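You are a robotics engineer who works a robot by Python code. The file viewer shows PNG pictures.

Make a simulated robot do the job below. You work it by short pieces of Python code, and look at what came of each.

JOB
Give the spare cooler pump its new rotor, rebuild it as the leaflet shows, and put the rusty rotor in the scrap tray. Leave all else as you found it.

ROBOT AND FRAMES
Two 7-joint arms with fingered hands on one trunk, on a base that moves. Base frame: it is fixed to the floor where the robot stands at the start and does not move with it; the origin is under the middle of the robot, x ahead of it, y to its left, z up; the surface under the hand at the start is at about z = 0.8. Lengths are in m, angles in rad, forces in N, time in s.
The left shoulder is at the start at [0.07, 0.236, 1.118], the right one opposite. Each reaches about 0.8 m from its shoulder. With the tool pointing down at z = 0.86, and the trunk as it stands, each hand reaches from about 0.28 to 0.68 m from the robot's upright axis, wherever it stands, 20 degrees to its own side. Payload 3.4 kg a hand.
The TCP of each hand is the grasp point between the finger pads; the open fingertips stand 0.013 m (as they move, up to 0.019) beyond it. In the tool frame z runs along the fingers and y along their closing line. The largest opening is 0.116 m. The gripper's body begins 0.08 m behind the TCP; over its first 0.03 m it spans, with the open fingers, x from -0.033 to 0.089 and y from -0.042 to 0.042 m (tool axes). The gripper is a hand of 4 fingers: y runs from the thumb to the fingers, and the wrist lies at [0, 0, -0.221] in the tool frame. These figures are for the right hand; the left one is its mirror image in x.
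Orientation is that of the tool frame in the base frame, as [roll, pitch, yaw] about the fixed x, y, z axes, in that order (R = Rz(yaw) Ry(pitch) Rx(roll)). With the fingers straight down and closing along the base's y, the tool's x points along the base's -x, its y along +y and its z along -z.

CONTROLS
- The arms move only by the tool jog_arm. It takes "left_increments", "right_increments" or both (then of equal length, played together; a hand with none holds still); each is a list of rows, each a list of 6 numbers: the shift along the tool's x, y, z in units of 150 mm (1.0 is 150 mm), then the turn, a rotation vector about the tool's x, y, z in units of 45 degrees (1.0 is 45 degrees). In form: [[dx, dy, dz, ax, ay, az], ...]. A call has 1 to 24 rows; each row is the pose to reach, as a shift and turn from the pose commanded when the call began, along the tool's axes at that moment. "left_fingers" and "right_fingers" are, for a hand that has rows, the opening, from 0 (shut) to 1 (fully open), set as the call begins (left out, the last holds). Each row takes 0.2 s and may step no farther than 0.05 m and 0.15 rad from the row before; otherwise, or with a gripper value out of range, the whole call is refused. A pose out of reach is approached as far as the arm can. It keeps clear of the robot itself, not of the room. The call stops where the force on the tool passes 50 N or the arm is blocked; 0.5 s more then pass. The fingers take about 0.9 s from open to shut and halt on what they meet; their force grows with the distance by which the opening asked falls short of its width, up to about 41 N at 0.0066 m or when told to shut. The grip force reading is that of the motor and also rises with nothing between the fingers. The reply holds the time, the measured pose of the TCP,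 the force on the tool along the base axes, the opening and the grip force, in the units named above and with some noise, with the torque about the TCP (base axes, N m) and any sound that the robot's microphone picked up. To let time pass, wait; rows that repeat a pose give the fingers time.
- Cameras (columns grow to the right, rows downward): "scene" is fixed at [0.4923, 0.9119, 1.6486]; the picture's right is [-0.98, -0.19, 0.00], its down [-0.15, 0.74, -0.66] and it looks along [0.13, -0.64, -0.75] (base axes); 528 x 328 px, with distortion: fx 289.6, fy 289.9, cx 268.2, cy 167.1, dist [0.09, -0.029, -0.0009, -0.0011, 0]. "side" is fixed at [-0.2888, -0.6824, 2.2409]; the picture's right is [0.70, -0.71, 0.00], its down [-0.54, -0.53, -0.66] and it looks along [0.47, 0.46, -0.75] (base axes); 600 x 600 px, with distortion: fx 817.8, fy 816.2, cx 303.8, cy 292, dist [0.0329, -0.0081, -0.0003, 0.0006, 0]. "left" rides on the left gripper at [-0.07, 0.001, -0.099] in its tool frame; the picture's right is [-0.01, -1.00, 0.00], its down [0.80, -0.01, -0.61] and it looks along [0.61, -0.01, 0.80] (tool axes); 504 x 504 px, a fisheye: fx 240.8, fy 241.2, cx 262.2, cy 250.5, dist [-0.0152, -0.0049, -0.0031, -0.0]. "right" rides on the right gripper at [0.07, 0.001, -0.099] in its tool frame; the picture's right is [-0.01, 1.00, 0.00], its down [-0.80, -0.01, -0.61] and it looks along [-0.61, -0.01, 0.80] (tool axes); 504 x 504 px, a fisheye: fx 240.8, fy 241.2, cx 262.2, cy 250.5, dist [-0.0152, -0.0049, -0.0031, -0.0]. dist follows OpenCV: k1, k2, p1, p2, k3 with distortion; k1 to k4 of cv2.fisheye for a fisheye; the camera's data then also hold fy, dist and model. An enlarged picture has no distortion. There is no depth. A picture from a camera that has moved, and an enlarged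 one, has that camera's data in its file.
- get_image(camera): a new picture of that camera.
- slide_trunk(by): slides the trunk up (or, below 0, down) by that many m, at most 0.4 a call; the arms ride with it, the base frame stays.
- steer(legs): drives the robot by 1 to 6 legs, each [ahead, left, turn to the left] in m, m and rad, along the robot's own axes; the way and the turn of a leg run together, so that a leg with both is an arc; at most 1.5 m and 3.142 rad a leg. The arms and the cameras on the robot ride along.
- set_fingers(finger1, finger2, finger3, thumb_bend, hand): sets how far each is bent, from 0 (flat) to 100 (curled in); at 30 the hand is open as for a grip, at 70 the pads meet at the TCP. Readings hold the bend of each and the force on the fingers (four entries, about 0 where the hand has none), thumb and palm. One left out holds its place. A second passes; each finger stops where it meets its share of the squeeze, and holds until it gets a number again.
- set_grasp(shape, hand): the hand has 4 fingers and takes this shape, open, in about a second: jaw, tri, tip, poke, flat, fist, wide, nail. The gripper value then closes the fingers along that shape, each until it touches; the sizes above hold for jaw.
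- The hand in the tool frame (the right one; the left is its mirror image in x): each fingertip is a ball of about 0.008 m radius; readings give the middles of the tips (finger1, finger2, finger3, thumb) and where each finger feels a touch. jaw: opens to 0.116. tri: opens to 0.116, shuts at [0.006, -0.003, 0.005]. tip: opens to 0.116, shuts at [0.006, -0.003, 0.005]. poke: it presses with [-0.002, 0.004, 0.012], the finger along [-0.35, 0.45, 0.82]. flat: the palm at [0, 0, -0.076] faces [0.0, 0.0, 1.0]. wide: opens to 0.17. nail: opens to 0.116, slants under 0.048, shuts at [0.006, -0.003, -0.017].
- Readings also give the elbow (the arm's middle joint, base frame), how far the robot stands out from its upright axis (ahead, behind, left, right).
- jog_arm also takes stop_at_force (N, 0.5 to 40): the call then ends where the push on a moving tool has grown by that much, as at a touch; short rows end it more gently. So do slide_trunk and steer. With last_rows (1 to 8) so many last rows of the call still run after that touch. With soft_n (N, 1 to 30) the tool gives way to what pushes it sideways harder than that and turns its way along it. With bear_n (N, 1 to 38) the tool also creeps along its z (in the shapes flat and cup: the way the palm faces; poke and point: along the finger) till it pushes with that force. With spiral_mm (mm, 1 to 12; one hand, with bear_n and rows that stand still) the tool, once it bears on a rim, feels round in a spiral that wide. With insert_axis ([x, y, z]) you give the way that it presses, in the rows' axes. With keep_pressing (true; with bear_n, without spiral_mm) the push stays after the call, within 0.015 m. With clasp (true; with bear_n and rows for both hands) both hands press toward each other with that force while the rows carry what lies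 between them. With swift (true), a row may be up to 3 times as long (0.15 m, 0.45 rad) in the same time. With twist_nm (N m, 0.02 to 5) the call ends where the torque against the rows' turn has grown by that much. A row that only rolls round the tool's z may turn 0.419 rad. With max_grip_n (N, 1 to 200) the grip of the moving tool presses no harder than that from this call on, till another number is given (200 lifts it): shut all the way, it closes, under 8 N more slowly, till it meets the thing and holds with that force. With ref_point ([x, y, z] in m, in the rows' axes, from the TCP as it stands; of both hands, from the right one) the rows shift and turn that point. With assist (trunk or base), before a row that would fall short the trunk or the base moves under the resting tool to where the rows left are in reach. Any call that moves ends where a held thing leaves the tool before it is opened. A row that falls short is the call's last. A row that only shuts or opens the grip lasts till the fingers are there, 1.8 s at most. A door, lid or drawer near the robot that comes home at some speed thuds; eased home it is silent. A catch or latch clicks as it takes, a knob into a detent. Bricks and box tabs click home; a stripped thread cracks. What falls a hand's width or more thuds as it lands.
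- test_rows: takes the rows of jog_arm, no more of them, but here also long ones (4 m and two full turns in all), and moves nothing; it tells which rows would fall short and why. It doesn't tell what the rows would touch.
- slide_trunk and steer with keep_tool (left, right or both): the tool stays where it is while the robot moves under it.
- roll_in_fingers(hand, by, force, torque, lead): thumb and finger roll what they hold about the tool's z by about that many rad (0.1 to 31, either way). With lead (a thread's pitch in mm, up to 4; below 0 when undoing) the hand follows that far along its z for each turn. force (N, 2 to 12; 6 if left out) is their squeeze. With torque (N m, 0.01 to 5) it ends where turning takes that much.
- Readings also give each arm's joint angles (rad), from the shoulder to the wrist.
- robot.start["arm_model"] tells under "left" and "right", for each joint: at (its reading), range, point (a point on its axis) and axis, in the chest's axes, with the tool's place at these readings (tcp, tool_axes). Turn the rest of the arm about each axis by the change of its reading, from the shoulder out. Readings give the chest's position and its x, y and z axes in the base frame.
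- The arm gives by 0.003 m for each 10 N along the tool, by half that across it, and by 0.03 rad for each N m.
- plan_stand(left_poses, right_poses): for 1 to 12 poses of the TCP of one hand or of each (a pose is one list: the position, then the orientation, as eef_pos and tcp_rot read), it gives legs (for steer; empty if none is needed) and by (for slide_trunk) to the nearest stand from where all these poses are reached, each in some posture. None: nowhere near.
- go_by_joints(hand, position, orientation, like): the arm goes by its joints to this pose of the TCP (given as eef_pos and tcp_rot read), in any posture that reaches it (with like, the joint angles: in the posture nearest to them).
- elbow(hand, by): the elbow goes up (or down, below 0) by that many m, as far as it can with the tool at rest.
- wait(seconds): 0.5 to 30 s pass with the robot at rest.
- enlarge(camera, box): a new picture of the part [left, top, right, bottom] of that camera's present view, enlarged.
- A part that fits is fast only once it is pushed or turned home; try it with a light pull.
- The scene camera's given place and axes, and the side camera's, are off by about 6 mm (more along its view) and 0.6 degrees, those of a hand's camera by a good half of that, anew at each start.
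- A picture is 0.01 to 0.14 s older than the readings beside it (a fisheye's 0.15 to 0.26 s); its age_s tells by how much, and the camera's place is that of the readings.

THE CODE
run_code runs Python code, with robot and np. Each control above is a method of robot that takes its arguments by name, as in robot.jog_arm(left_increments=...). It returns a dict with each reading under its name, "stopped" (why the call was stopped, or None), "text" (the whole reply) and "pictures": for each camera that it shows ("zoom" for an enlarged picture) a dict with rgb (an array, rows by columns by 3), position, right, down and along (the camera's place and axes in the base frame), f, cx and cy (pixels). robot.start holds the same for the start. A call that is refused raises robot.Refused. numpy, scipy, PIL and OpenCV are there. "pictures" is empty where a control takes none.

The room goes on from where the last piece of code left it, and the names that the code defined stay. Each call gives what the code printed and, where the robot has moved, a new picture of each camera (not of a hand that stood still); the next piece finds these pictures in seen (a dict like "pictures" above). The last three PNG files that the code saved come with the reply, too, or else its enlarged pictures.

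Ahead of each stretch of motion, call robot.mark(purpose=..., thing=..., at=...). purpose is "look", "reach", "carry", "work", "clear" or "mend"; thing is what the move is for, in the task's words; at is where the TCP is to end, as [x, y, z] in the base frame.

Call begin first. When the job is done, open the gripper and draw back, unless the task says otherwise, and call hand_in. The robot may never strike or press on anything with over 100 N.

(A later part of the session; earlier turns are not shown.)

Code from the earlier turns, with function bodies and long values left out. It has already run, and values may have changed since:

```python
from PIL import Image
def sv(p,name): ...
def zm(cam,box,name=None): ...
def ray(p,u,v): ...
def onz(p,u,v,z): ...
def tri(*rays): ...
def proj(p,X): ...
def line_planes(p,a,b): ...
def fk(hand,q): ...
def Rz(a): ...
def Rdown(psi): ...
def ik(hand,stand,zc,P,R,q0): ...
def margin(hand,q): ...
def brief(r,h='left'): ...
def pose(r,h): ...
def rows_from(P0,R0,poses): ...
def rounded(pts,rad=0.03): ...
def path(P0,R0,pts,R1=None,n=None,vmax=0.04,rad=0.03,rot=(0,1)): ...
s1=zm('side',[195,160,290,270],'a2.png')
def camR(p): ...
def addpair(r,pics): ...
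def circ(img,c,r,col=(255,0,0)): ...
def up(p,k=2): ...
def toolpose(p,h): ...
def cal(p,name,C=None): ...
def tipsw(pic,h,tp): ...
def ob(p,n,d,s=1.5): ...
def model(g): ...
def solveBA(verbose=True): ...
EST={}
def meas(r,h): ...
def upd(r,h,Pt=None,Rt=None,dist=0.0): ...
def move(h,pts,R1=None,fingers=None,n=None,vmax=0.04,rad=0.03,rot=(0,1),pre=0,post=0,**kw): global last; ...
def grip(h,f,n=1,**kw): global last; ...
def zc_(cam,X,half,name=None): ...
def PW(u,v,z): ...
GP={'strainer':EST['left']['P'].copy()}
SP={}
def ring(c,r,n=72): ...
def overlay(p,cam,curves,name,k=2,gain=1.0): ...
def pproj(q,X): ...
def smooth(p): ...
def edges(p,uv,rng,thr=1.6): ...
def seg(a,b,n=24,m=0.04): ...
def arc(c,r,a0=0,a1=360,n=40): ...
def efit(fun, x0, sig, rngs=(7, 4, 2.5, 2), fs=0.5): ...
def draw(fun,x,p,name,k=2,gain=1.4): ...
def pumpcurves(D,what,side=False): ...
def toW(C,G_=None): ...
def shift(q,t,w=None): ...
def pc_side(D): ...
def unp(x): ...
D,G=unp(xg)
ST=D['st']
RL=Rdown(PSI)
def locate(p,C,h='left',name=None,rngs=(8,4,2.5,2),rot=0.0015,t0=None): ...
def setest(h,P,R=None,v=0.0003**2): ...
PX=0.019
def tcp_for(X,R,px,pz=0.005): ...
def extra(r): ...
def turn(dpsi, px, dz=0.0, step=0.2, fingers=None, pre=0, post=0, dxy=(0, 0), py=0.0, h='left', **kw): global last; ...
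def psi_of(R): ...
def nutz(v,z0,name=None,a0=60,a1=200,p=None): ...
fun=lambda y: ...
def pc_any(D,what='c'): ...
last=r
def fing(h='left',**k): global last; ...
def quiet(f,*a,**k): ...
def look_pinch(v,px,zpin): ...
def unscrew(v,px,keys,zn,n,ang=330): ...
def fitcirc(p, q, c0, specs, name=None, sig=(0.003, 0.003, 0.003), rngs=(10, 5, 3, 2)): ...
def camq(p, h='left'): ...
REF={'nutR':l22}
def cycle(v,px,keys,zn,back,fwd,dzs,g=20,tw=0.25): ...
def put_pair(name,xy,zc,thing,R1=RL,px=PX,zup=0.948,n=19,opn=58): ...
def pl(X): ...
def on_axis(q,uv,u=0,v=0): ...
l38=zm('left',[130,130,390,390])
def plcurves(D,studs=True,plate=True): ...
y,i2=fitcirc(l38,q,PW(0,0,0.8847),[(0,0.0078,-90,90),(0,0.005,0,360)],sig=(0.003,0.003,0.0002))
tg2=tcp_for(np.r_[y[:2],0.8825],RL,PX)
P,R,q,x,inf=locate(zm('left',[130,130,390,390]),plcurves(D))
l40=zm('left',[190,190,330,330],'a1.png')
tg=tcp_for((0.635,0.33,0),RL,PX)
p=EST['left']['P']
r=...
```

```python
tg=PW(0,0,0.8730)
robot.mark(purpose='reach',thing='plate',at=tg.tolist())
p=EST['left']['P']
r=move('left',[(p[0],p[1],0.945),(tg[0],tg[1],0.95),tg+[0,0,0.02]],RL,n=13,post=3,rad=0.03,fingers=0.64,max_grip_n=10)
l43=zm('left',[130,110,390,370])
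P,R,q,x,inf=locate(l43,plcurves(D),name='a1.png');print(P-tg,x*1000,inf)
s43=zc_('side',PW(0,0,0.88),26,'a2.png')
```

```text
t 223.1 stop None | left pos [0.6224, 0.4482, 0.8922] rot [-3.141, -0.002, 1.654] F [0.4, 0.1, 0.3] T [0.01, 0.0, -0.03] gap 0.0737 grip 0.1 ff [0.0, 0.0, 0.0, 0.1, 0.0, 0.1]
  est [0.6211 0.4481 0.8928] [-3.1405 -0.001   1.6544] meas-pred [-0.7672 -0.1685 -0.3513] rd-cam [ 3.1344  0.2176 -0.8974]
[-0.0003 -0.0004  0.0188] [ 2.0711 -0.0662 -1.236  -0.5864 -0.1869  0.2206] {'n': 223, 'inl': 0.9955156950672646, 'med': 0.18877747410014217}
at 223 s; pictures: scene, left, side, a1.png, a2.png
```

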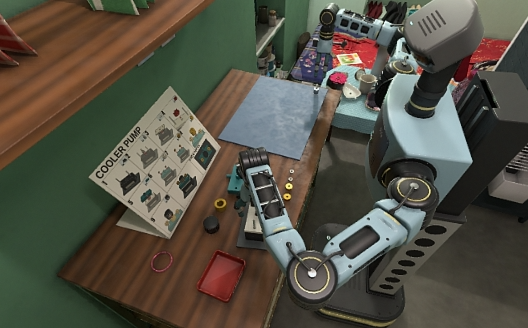

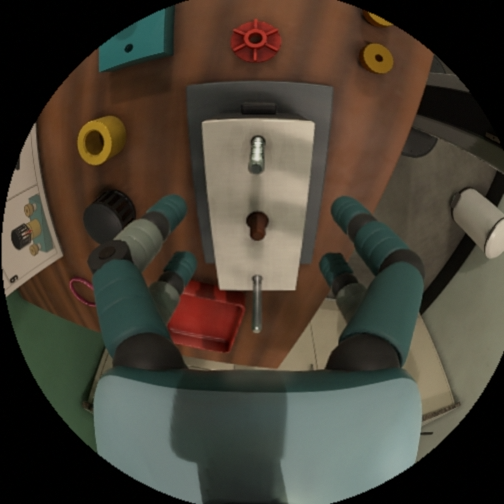

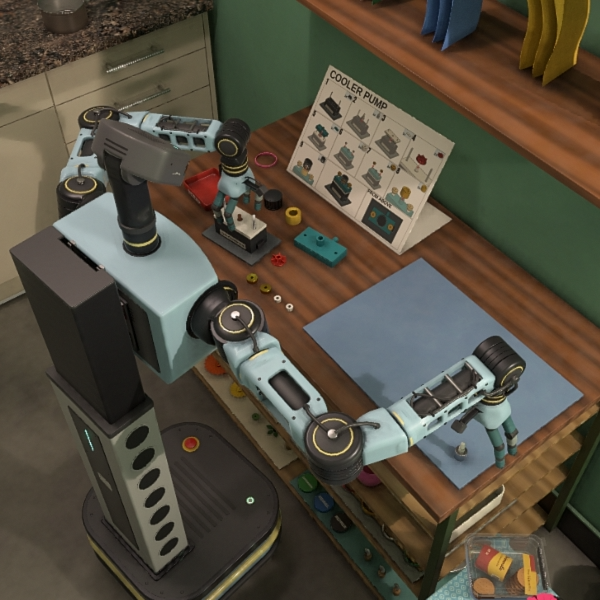

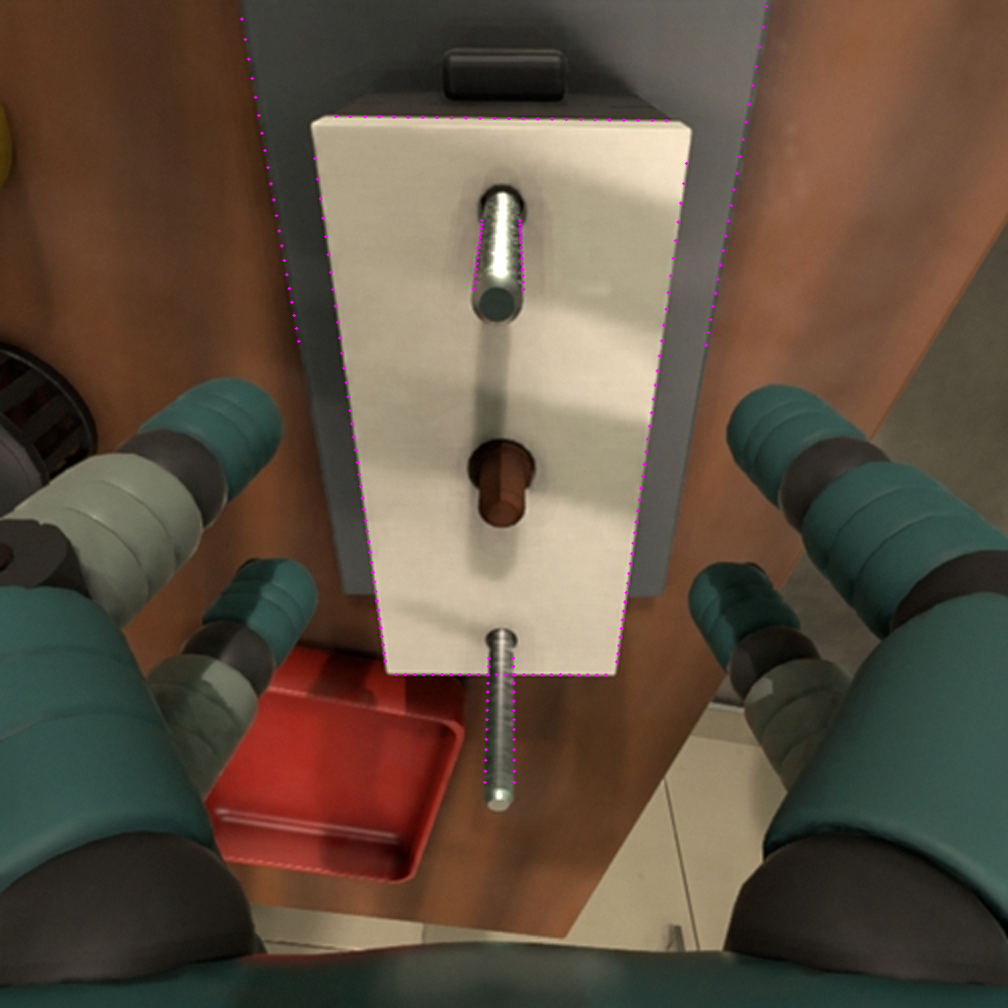

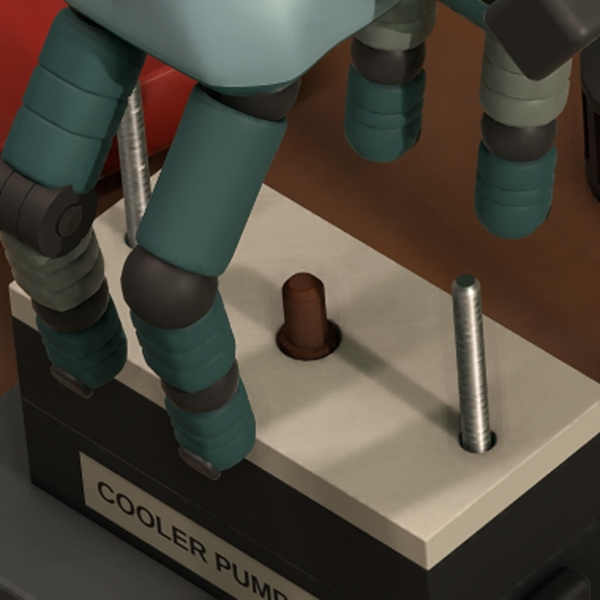

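```python
setest('left',P,R)
r=move('left',[tg],n=4)
r=grip('left',0.3)
GP['plate']=EST['left']['P'].copy()
l44=zm('left',[130,110,390,370],'a1.png')
robot.mark(purpose='work',thing='plate: lift it off',at=(GP['plate']+[0,0,0.064]).tolist())
if min(r['left_finger forces'][i] for i in (0,1,2,4))>1.5:
    r=move('left',[EST['left']['P']+[0,0,0.064]],n=10,post=2,stop_at_force=8)
l45=zm('left',[130,110,390,370],'a2.png');s45=zc_('side',PW(0,0,0.895),36,'a3.png')
```

```text
t 224.4 stop None | left pos [0.6221, 0.4481, 0.8743] rot [-3.141, -0.002, 1.654] F [0.6, -0.9, 0.3] T [0.04, 0.02, 0.02] gap 0.0737 grip 0.0 ff [0.0, 0.1, 0.0, 0.0, 0.0, 0.1]
  est [0.6219 0.4483 0.8735] [-3.1384 -0.002   1.6552] meas-pred [0.8352 0.0756 1.6439] rd-cam [-0.6704 -0.4706 -0.6879]
t 225.5 stop None | left pos [0.622, 0.448, 0.874] rot [-3.141, -0.002, 1.654] F [0.2, -0.7, 0.1] T [-0.01, 0.0, 0.02] gap 0.0524 grip 9.6 ff [8.0, 7.8, 7.7, 0.0, 7.9, 0.0]
  tips [[-0.0193, 0.0346, 0.0058], [0.019, 0.0346, 0.0049], [0.0183, -0.034, 0.0049], [-0.0184, -0.0334, 0.0037]]
  est [0.622  0.4483 0.8738] [-3.139  -0.0019  1.655 ] meas-pred [ 0.4164 -0.0037  0.8221] rd-cam [-0.5594 -0.5597 -0.681 ]
t 228.9 stop None | left pos [0.6227, 0.4475, 0.9384] rot [-3.141, -0.002, 1.654] F [-0.4, -0.4, -0.5] T [0.0, 0.01, 0.02] gap 0.0524 grip 9.7 ff [7.9, 7.7, 7.5, 0.1, 7.4, 0.0]
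  est [0.6221 0.4479 0.938 ] [-3.1393 -0.0018  1.6548] meas-pred [ 0.1817 -0.8726  0.4203] rd-cam [1.0609 0.1803 0.4311]
at 229 s; pictures: scene, left, side, a1.png, a2.png, a3.png
```

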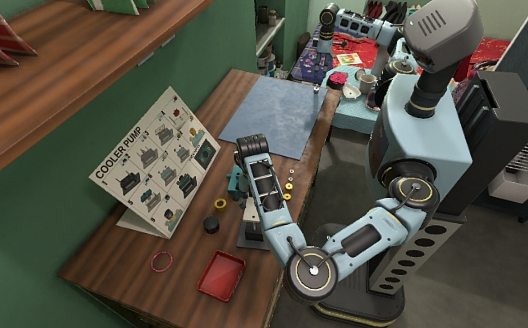

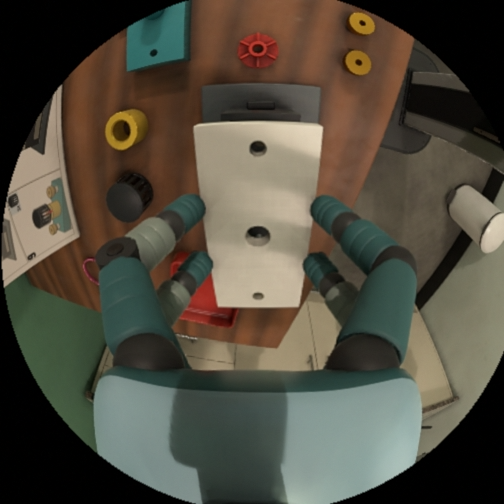

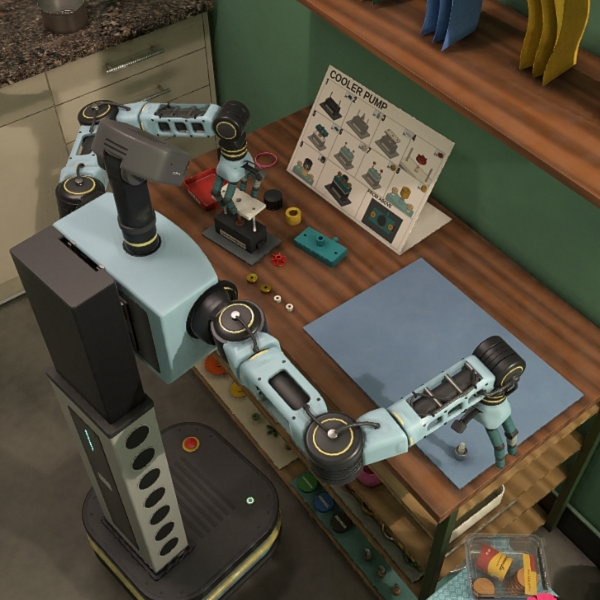

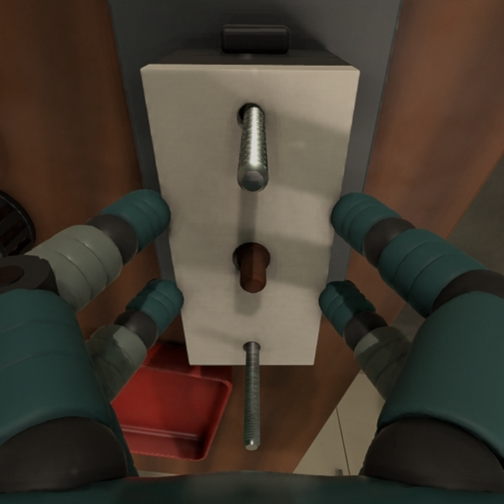

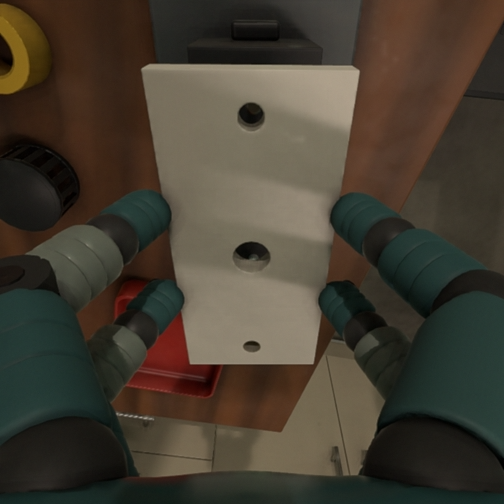

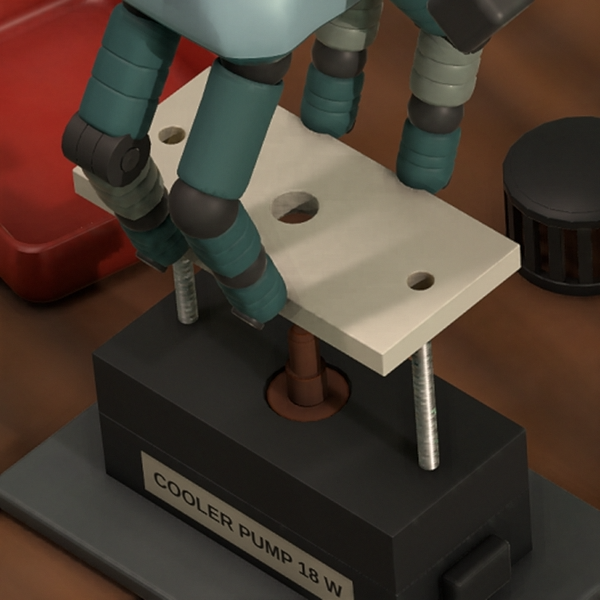

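```python
tg=np.array([0.637,0.232,0.8146])
robot.mark(purpose='carry',thing='plate',at=tg.tolist())
p=EST['left']['P']
r=move('left',[(p[0]+0.003,p[1]-0.04,0.944),(tg[0],tg[1],0.935),tg+[0,0,0.005]],RL,n=14,rad=0.045)
r=move('left',[tg+[0,0,-0.004]],n=6,stop_at_force=2.5)
SP['plate']=EST['left']['P'].copy()
print(r['left_elbow'])
l46=zm('left',[130,110,390,370],'a1.png');s46=zc_('side',PW(0,0,0.87),16,'a2.png');c46=zc_('scene',(0.69,0.63,0.81),45,'a3.png')
```

```text
t 232.2 stop None | left pos [0.6379, 0.2329, 0.8197] rot [3.136, 0.0, 1.653] F [0.3, 0.2, -0.2] T [-0.01, 0.03, -0.01] gap 0.0522 grip 10.0 ff [7.4, 7.3, 7.2, 0.0, 7.0, 0.0]
  est [0.6374 0.2326 0.8198] [3.1389 0.0008 1.6543] meas-pred [0.4386 0.7555 0.2528] rd-cam [ 0.9228  0.289  -0.3057]
t 233.9 stop stopped in row 6 (left hand): the force on the tool changed by as much as was asked; the commanded pose now lies on the row's line, as far along as the tool got | left pos [0.6372, 0.2323, 0.8161] rot [3.138, 0.0, 1.653] F [-0.5, 0.0, 0.1] T [0.01, 0.03, -0.04] gap 0.0522 grip 9.7 ff [7.5, 7.6, 7.5, 0.0, 7.3, 0.0]
  >> ["stopped in row 6 (left hand): the force on the tool changed by as much as was asked; the commanded pose now lies on the row's line, as far along as the tool got"]
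  est [0.6367 0.2319 0.816 ] [3.1385 0.0003 1.6536] meas-pred [-0.2543 -0.0547  5.3796] rd-cam [0.9086 0.7093 0.2408]
[0.5268, 0.5186, 1.0563]
at 234 s; pictures: scene, left, side, a1.png, a2.png, a3.png
```

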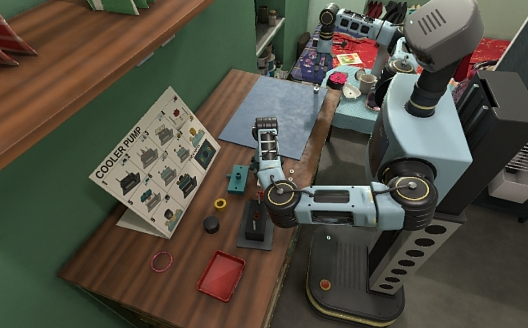

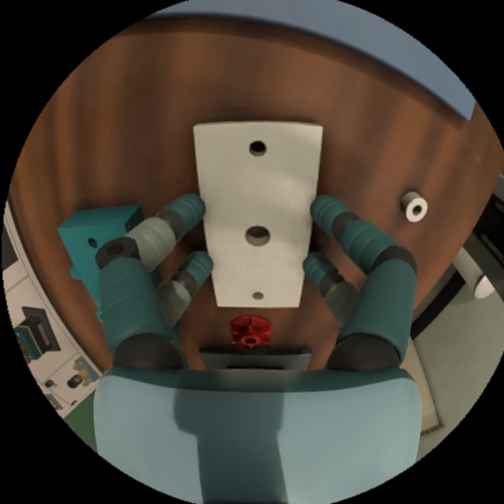

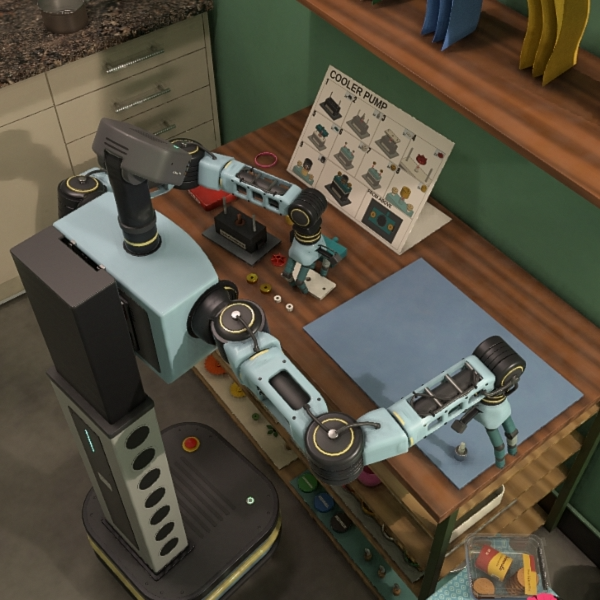

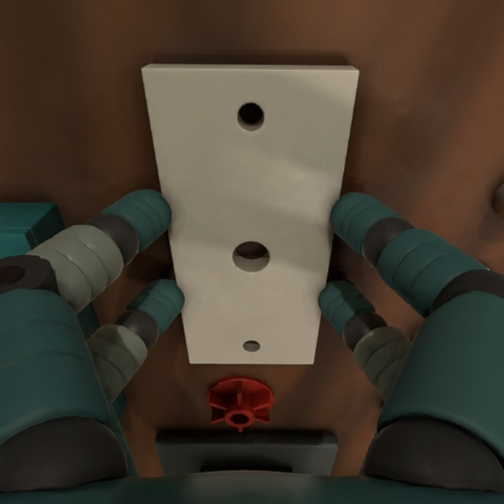

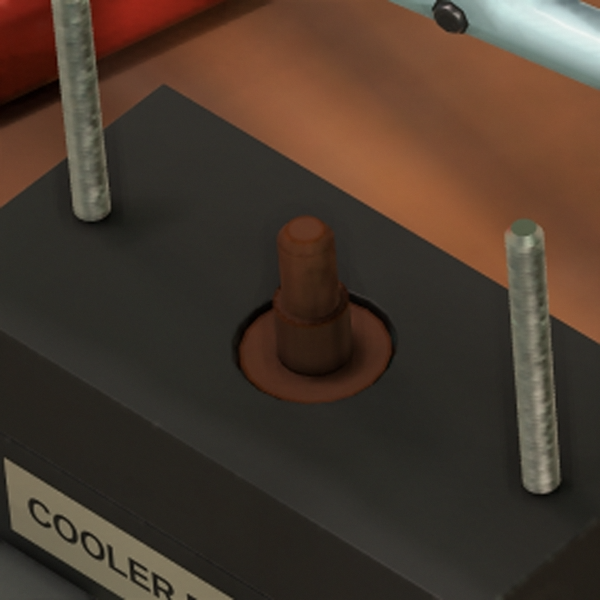

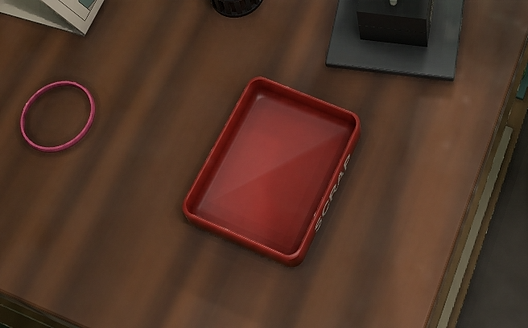

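```python
qs=cal(s46,'side');qc=cal(c46,'scene')
print('shaft top',on_axis(qs,(306,229)),'body',on_axis(qs,(315,348)))
overlay(s46,'side',[ring(PW(0,0,0.8611),0.0128),ring(PW(0,0,0.860),0.0118),ring(PW(0,0,0.8715),0.006),ring(PW(0,0,0.8835),0.0044)],'a1.png',k=1,gain=1.8)
cs=[onz(qc,*uv,0.822) for uv in [(253,73),(363,116),(298,268),(179,215)]];print(np.array(cs),np.mean(cs,0))
q1=cal(s1,'side');print('tray corner h',tri(ray(q1,100,247),ray(qc,357,121)), tri(ray(q1,143,46),ray(qc,186,212)))
# new rotor
sr=zc_('side',(0.505,-0.313,0.83),16); rr_=zm('right',[260,150,320,210])
qs=cal(sr,'side');qr=cal(rr_,'right')
Xt=np.array([0.5056,-0.3128,0.8611])
Image.fromarray(sr['rgb']).save('a2.png');Image.fromarray(rr_['rgb']).save('a3.png')
```

```text
shaft top (np.float64(0.8853), 0.0002) body (np.float64(0.86), 0.0)
[[0.721  0.5623 0.822 ]
 [0.6235 0.5793 0.822 ]
 [0.6412 0.6998 0.822 ]
 [0.7396 0.6819 0.822 ]] [0.6814 0.6308 0.822 ]
tray corner h (array([0.6264, 0.5852, 0.8239]), [0.00044402383209695827, 0.000444023832097066]) (array([0.7346, 0.6794, 0.8242]), [7.697521167545955e-05, 7.697521167554902e-05])
at 234 s; pictures: a1.png, a2.png, a3.png
```

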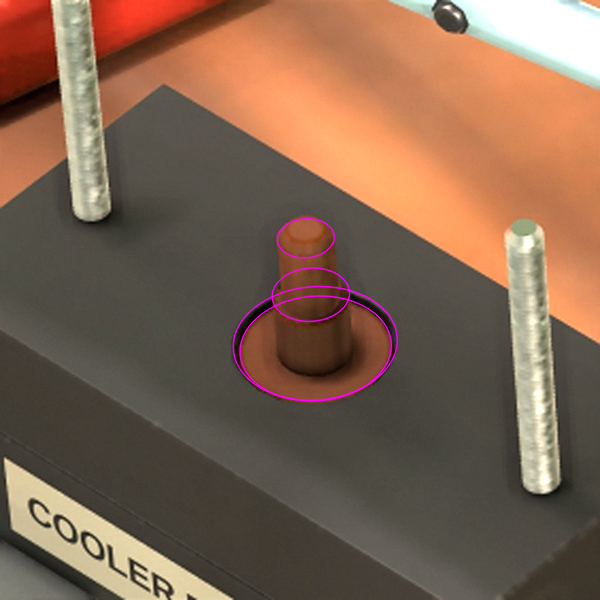

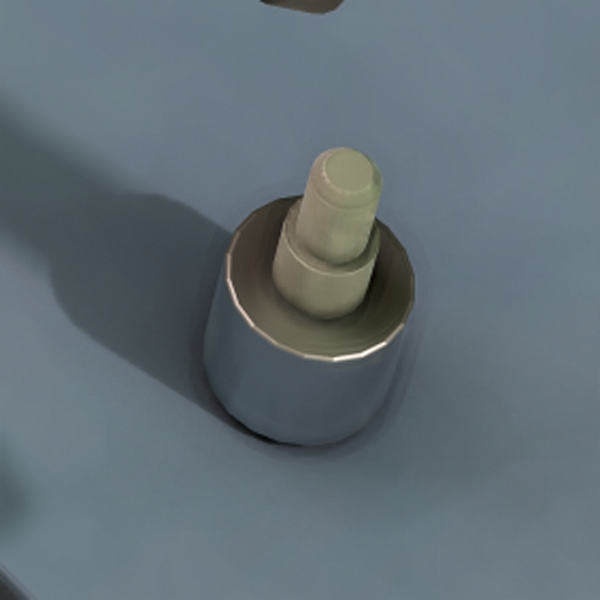

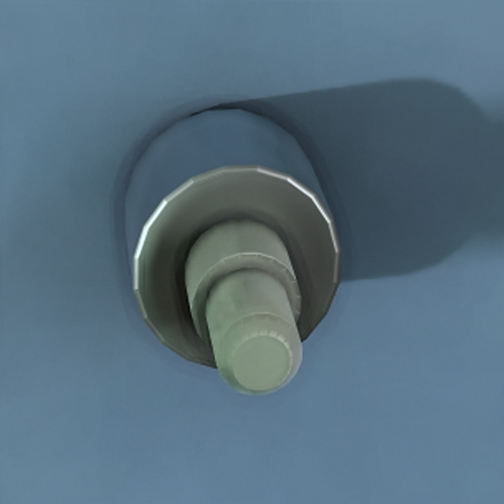

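```python
tg=tcp_for(PW(0,0,0.8785),RL,PX)
robot.mark(purpose='reach',thing='rusty rotor',at=tg.tolist())
p=EST['left']['P']
r=move('left',[(p[0],p[1],0.85)],fingers=0.62,pre=1,n=2)
r=move('left',[(p[0],p[1]+0.01,0.94),(tg[0]+0.001,tg[1]-0.005,0.955),tg+[0,0,0.02]],RL,n=12,post=3,rad=0.035,fingers=0.30,max_grip_n=28)
l47=zm('left',[130,130,390,390])
P,R,q,x,inf=locate(l47,plcurves(D,plate=False)[1:]+[arc((0,0,0.8611),0.0128,180,360,20)],name='a1.png');print(P-tg,x*1000,inf)
```

```text
t 235.7 stop None | left pos [0.6375, 0.2316, 0.8488] rot [3.136, 0.002, 1.653] F [0.0, 0.7, 0.2] T [0.0, 0.0, -0.01] gap 0.0709 grip 0.1 ff [0.0, 0.1, 0.0, 0.0, 0.0, 0.1]
  est [0.6371 0.2319 0.8498] [3.138  0.0008 1.6536] meas-pred [ 0.5373 -0.0674 -0.2992] rd-cam [ 0.4341 -0.5558 -1.8016]
t 238.7 stop None | left pos [0.622, 0.4297, 0.9024] rot [3.141, -0.001, 1.654] F [-0.2, 0.0, -0.3] T [-0.03, 0.01, -0.02] gap 0.0345 grip 0.1 ff [0.1, 0.0, 0.0, 0.0, 0.0, 0.1]
  est [0.6226 0.43   0.9029] [-3.1416 -0.0005  1.6543] meas-pred [-0.8008  0.8505 -0.7122] rd-cam [-0.7649 -0.9526 -0.7756]
[-0.0002  0.0014  0.0186] [ 0.25    0.0765 -1.0632 -0.1453  0.335   0.0693] {'n': 203, 'inl': 0.9507389162561576, 'med': 0.2170391542038105}
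at 239 s; pictures: scene, left, side, a1.png
```

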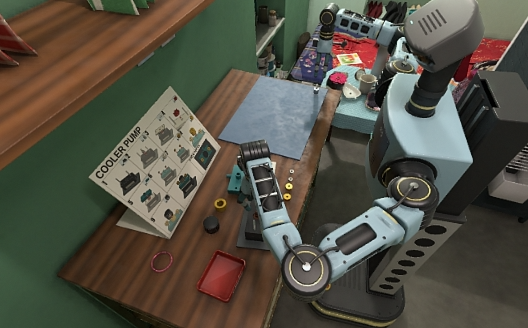

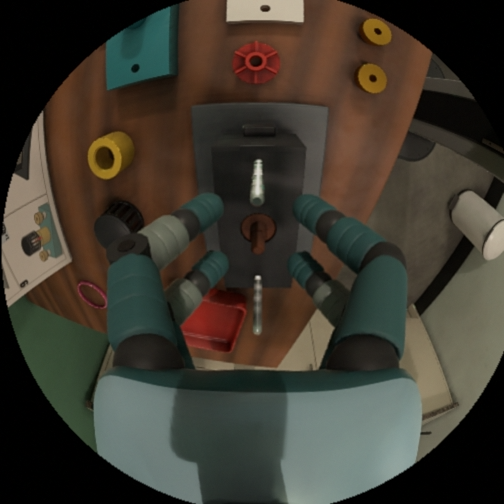

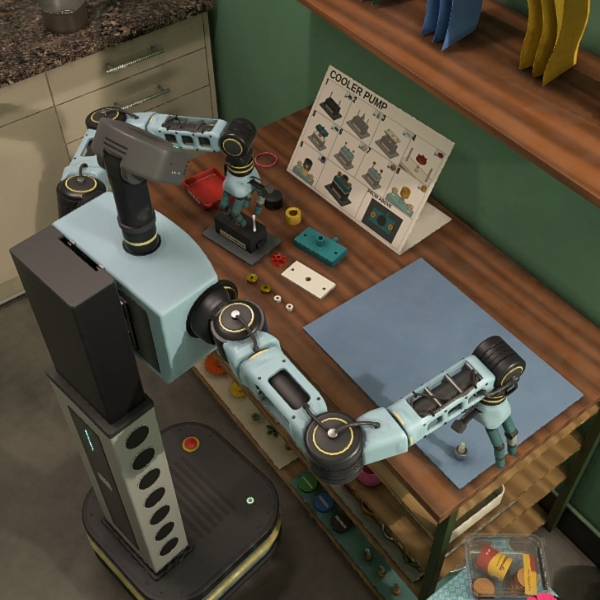

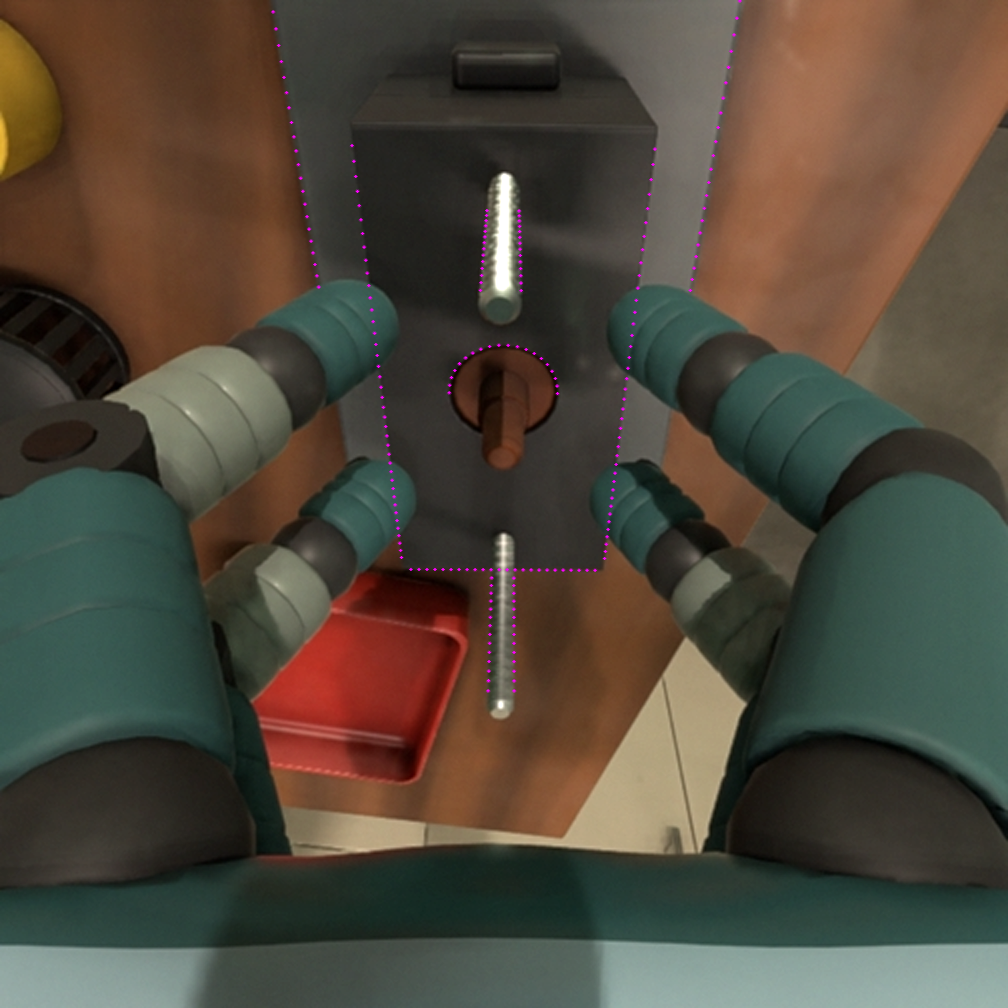

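```python
setest('left',P,R)
r=move('left',[tg],n=4)
robot.mark(purpose='work',thing='rusty rotor: draw it out',at=(tg+[0,0,0.035]).tolist())
r=fing(finger2=74,finger3=74)
GP['rot']=EST['left']['P'].copy()
l48=zm('left',[190,190,330,330],'a1.png')
if min(r['left_finger forces'][1:3])>1.5:
    r=move('left',[EST['left']['P']+[0,0,0.035]],n=7,post=1,stop_at_force=7)
    print(r['left_fingertips'],r.get('left_touch'))
l49=zm('left',[190,170,330,310],'a2.png');s49=zc_('side',PW(0,0,0.885),26,'a3.png')
```

```text
t 240.0 stop None | left pos [0.6228, 0.4275, 0.8837] rot [3.141, -0.001, 1.654] F [-0.3, 0.2, 0.3] T [-0.01, -0.04, 0.0] gap 0.0345 grip 0.1 ff [0.0, 0.1, 0.1, 0.0, 0.0, 0.0]
  est [0.623  0.4289 0.8835] [-3.1411 -0.001   1.6548] meas-pred [-0.5653 -1.4    -0.0187] rd-cam [ 0.364  -0.8515  0.4374]
  fing t 241.1 bend [58.0, 69.0, 69.0, 58.0] ff [0.0, 7.0, 6.6, 0.0, 0.1, 0.0] F [-0.2, -0.2, 2.1] tips [[-0.0188, 0.025, 0.0049], [0.019, 0.0104, 0.0044], [0.0188, -0.0107, 0.0038], [-0.0177, -0.0256, 0.0034]] touch [None, [0.0196, 0.0048, 0.0037], [0.0201, -0.0036, 0.004], None] None
t 243.2 stop None | left pos [0.6224, 0.4277, 0.9205] rot [3.139, -0.001, 1.654] F [-0.1, 0.0, -0.7] T [-0.01, -0.02, -0.02] gap 0.0353 grip 6.2 ff [0.0, 6.3, 6.4, 0.0, 0.0, 0.1]
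  est [0.6229 0.4283 0.9188] [ 3.1415 -0.0007  1.6546] meas-pred [-0.184  -1.4068  0.868 ] rd-cam [-0.8426  0.4436  2.2758]
[[-0.0188, 0.025, 0.0049], [0.019, 0.0104, 0.0044], [0.0188, -0.0107, 0.0038], [-0.0177, -0.0256, 0.0034]] [None, [0.0197, 0.0038, 0.0039], [0.0193, -0.0043, 0.0032], None]
at 243 s; pictures: scene, left, side, a1.png, a2.png, a3.png
```

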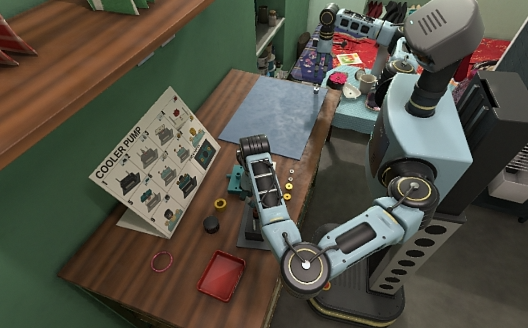

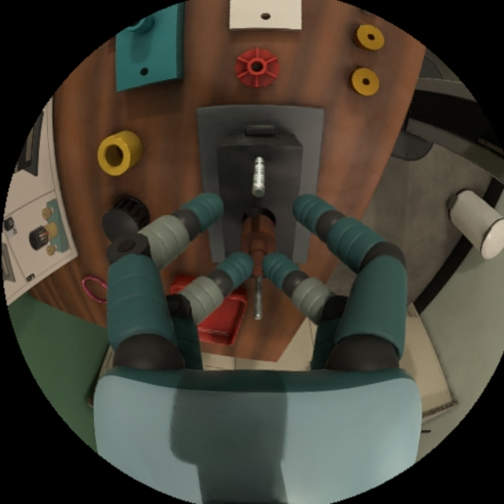

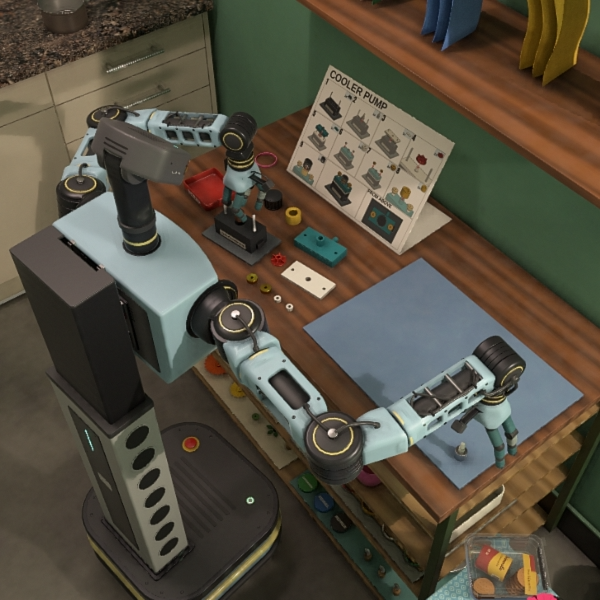

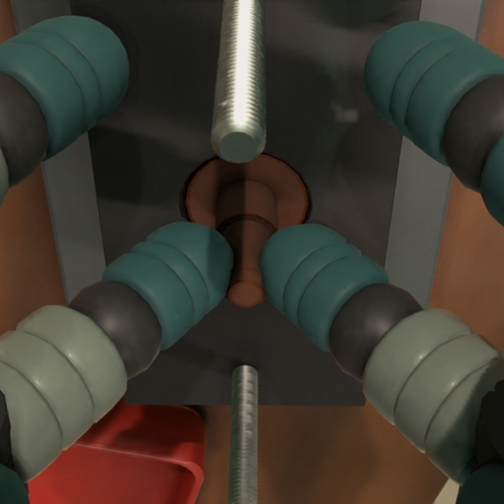

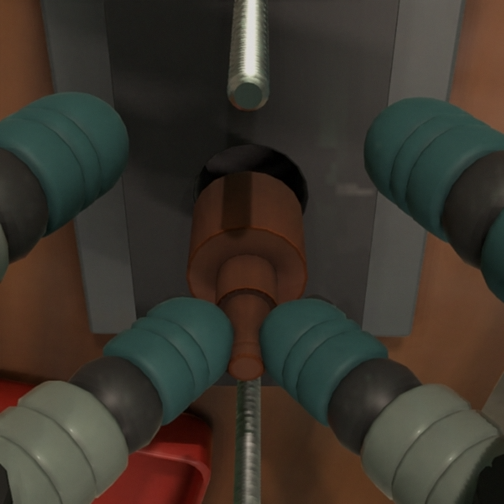

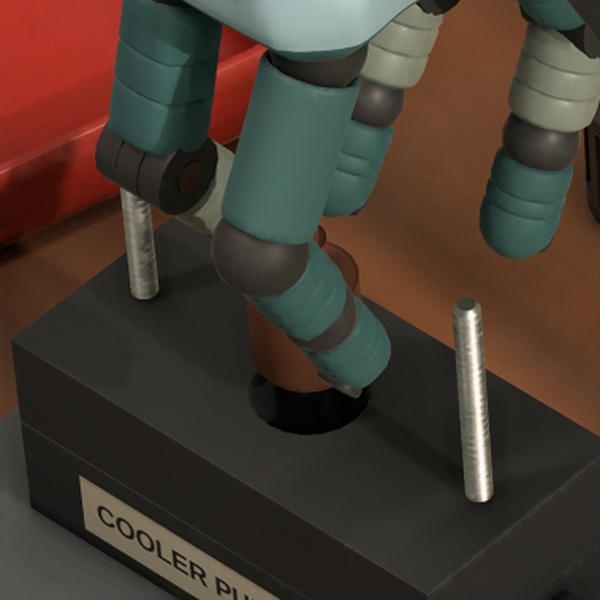

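```python
tg=tcp_for((0.778,0.565,0),RL,PX);tg[2]=0.8465
robot.mark(purpose='carry',thing='rusty rotor',at=tg.tolist())
p=EST['left']['P']
r=move('left',[(p[0]+0.003,p[1],0.955),(p[0]+0.07,p[1]+0.02,0.96),(tg[0],tg[1],0.94),tg+[0,0,0.006]],RL,n=15,rad=0.035)
r=move('left',[tg+[0,0,-0.005]],n=7,stop_at_force=2.0)
l50=zm('left',[190,170,330,310],'a1.png')
```

```text
t 246.6 stop None | left pos [0.7803, 0.545, 0.8521] rot [3.141, -0.001, 1.654] F [0.2, 0.1, -0.2] T [-0.02, 0.01, -0.03] gap 0.0354 grip 5.9 ff [0.1, 6.2, 6.3, 0.1, 0.0, 0.0]
  est [0.78   0.5453 0.8521] [ 3.1415 -0.0006  1.6547] meas-pred [ 0.5595 -0.9385 -0.4585] rd-cam [ 0.3144 -0.2551  0.1169]
t 248.1 stop stopped in row 5 (left hand): the force on the tool changed by as much as was asked; the commanded pose now lies on the row's line, as far along as the tool got | left pos [0.7796, 0.5448, 0.8501] rot [3.141, -0.001, 1.654] F [0.9, 0.1, 0.5] T [-0.01, 0.0, -0.02] gap 0.0354 grip 6.7 ff [0.0, 6.5, 6.3, 0.1, 0.0, 0.1]
  >> ["stopped in row 5 (left hand): the force on the tool changed by as much as was asked; the commanded pose now lies on the row's line, as far along as the tool got"]
  est [0.7794 0.5454 0.8496] [ 3.1413 -0.0007  1.6547] meas-pred [-0.1641 -0.6913  8.0841] rd-cam [ 0.3615 -1.1496  1.0319]
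at 248 s; pictures: scene, left, side, a1.png
```

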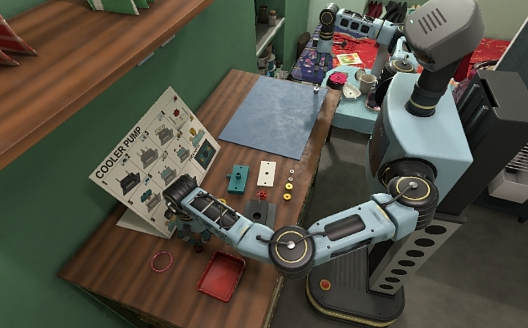

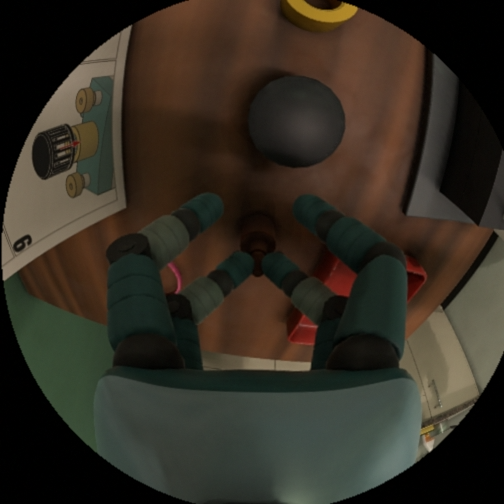

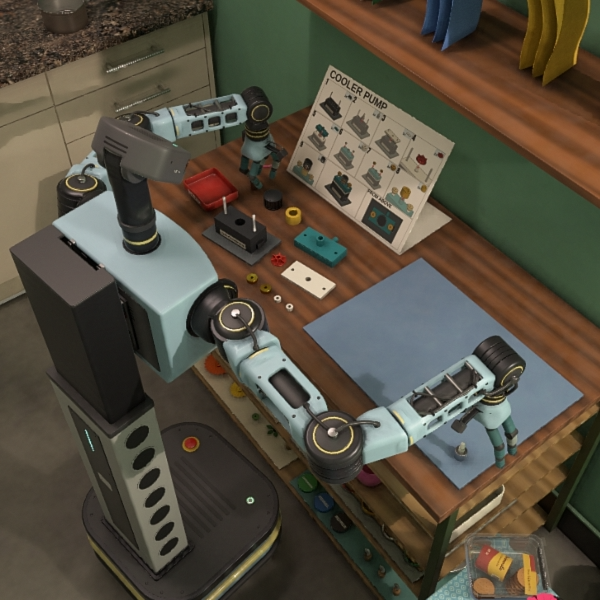

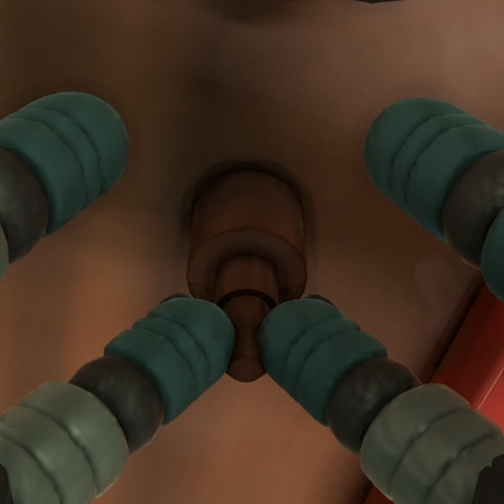

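```python
robot.mark(purpose='clear',thing='rusty rotor',at=EST['left']['P'].tolist())
r=fing(finger2=60,finger3=60); upd(r,'left'); upd(r,'right')
SP['rusty']=EST['left']['P']+EST['left']['R']@np.array([0.019,0,0]); REF['rusty']=zm('left',[190,170,330,310],'a1.png')
cr=zc_('scene',(0.505,-0.313,0.83),9,'a2.png')
rr_=zm('right',[260,150,320,210]);qr=camq(rr_,'right');qs=cal(sr,'side');qc=cal(cr,'scene')
for z in (0.853,0.856,0.859): print(z,onz(qr,260,363,z),onz(qs,348,172,z))
for z in (0.828,0.8305,0.833): print(z,onz(qs,320,278,z))
y,inf=fitcirc(rr_,qr,onz(qr,237,262,0.8305),[(0,0.0118,60,300)],'a3.png',sig=(0.003,0.003,0.004));print(y,inf)
```

```text
fing t 249.2 bend [58.0, 60.0, 60.0, 58.0] ff [0.1, 0.1, 0.0, 0.0, 0.1, 0.0] F [-0.4, 0.6, -0.1] tips [[-0.0188, 0.025, 0.0049], [0.019, 0.0233, 0.004], [0.0191, -0.0219, 0.0049], [-0.0177, -0.0256, 0.0034]] touch None None
  est [0.7793 0.5453 0.8494] [ 3.1412 -0.0007  1.6547] meas-pred [-0.1379 -0.0653 -0.3617] rd-cam [ 0.4374 -1.019   0.9553]
  est [ 0.5018 -0.3379  0.9303] [ 3.14   -0.0011  3.1369] meas-pred [1.8179 0.4981 0.2485] rd-cam [ 0.0547 -1.6405 -0.7327]
0.853 [ 0.5104 -0.3126  0.853 ] [ 0.5117 -0.3106  0.853 ]
0.856 [ 0.5091 -0.313   0.856 ] [ 0.51   -0.3114  0.856 ]
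0.859 [ 0.5078 -0.3134  0.859 ] [ 0.5083 -0.3122  0.859 ]
0.828 [ 0.5114 -0.3108  0.828 ]
0.8305 [ 0.51   -0.3114  0.8305]
0.833 [ 0.5086 -0.3121  0.833 ]
[ 0.5099 -0.3129  0.8284] {'n': 47, 'inl': 0.723404255319149, 'med': 0.5164525647678313}
at 249 s; pictures: scene, side, a1.png, a2.png, a3.png
```

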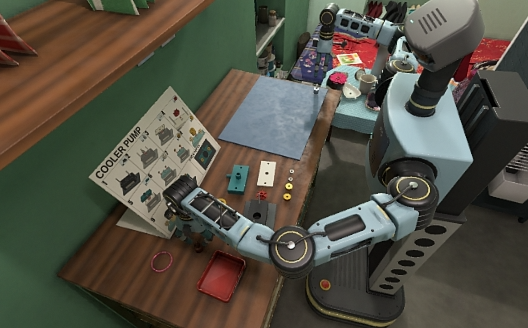

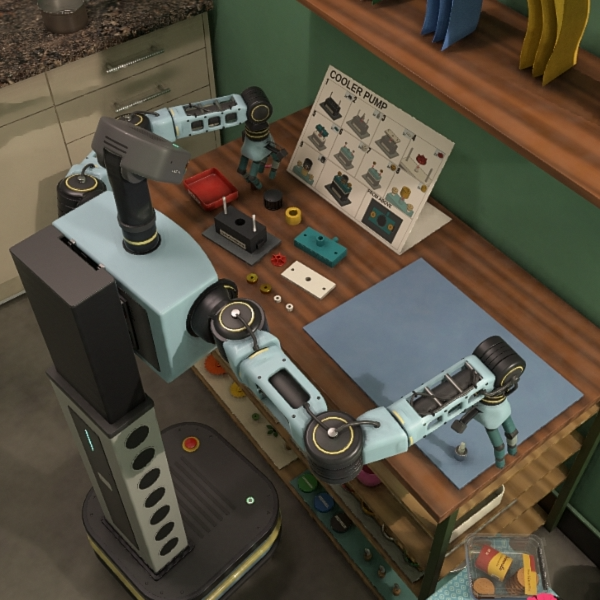

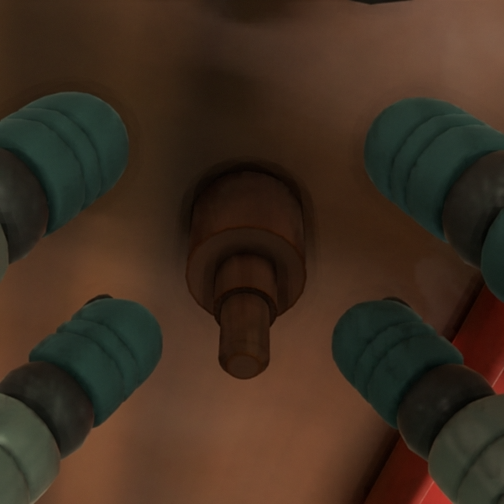

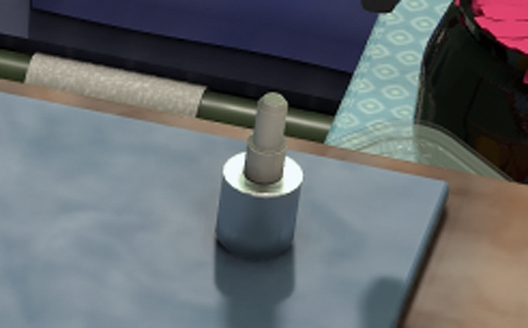

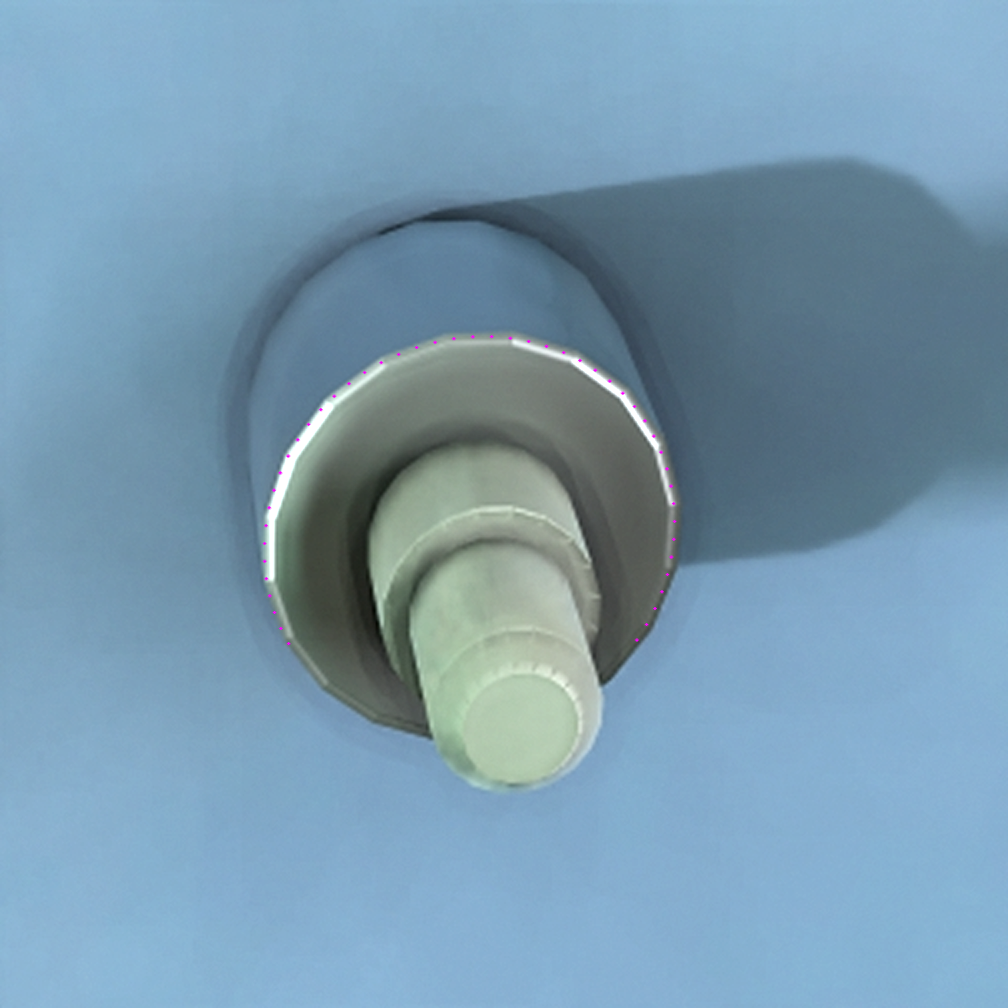

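```python
def move2(ptsL,ptsR,RL1=None,RR1=None,n=10,post=0,fl=None,fr=None,radL=0.03,radR=0.03,rotL=(0,1),rotR=(0,1),test=False,**kw):
    global last
    a={};T={}
    for h,pts,R1,rad,rot,f in(('left',ptsL,RL1,radL,rotL,fl),('right',ptsR,RR1,radR,rotR,fr)):
        if pts is None:continue
        E=EST[h];ps=path(E['P'],E['R'],pts,R1,n=n,rad=rad,rot=rot);ps+=[ps[-1]]*post
        a[h+'_increments']=rows_from(E['P'],E['R'],ps);T[h]=(ps[-1],np.linalg.norm(ps[-1][0]-E['P']))
        if f is not None and not test:a[h+'_fingers']=float(f)
    if test: print(robot.test_rows(**a)['text']);return
    r=robot.jog_arm(**a,**kw);last=r;extra(r)
    for h,((P,R),d) in T.items(): brief(r,h);upd(r,h,P,R,d)
    return r
RR0=Rdown(np.pi)
XR=np.array([0.5095,-0.3125,0.849])
tgR=tcp_for(XR,RR0,-PX)
robot.mark(purpose='reach',thing='new rotor',at=tgR.tolist())
p=EST['left']['P']
r=move2([(p[0],p[1],0.91),(0.76,0.60,0.95)],[tgR+[0,0,0.04],tgR+[0,0,0.018]],None,RR0,n=7,post=3,fr=0.30,max_grip_n=28)
print(r['right_fingertips'])
r1=zm('right',[190,170,330,310]);qr=camq(r1,'right')
y,inf=fitcirc(r1,qr,np.r_[XR[:2],0.8300],[(0,0.0118,60,300)],'a1.png',sig=(0.003,0.003,0.0005));print(y,inf)
sr2=zc_('side',XR,30,'a2.png')
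```

```text
>> ["left joints allow a turn about the tool's z of: [3.316, -2.618]"]
t 251.4 stop None | left pos [0.7607, 0.6015, 0.9502] rot [3.139, -0.001, 1.654] F [-0.2, 0.0, -0.5] T [0.02, 0.01, -0.01] gap 0.0354 grip 0.0 ff [0.0, 0.0, 0.1, 0.0, 0.1, 0.0]
  est [0.7598 0.6008 0.9502] [ 3.1411 -0.0004  1.6546] meas-pred [-0.2498  1.3034  0.3033] rd-cam [ 1.8996  0.3932 -0.2067]
t 251.4 stop None | right pos [0.4908, -0.3113, 0.8719] rot [3.141, -0.002, 3.136] F [-0.2, 1.0, -0.2] T [0.01, 0.03, -0.01] gap 0.034 grip 0.1 ff [0.0, 0.0, 0.1, 0.1, 0.1, 0.1]
  est [ 0.4904 -0.3125  0.872 ] [ 3.1408 -0.0003  3.1395] meas-pred [-0.2215  0.0127  0.07  ] rd-cam [ 1.043   2.3747 -0.34  ]
[[0.0189, 0.0254, 0.004], [-0.0185, 0.0244, 0.0039], [-0.0186, -0.0251, 0.0039], [0.0191, -0.0242, 0.0054]]
[ 0.5093 -0.3136  0.8298] {'n': 48, 'inl': 0.7083333333333334, 'med': 0.400272023234273}
at 251 s; pictures: scene, right, left, side, a1.png, a2.png
```

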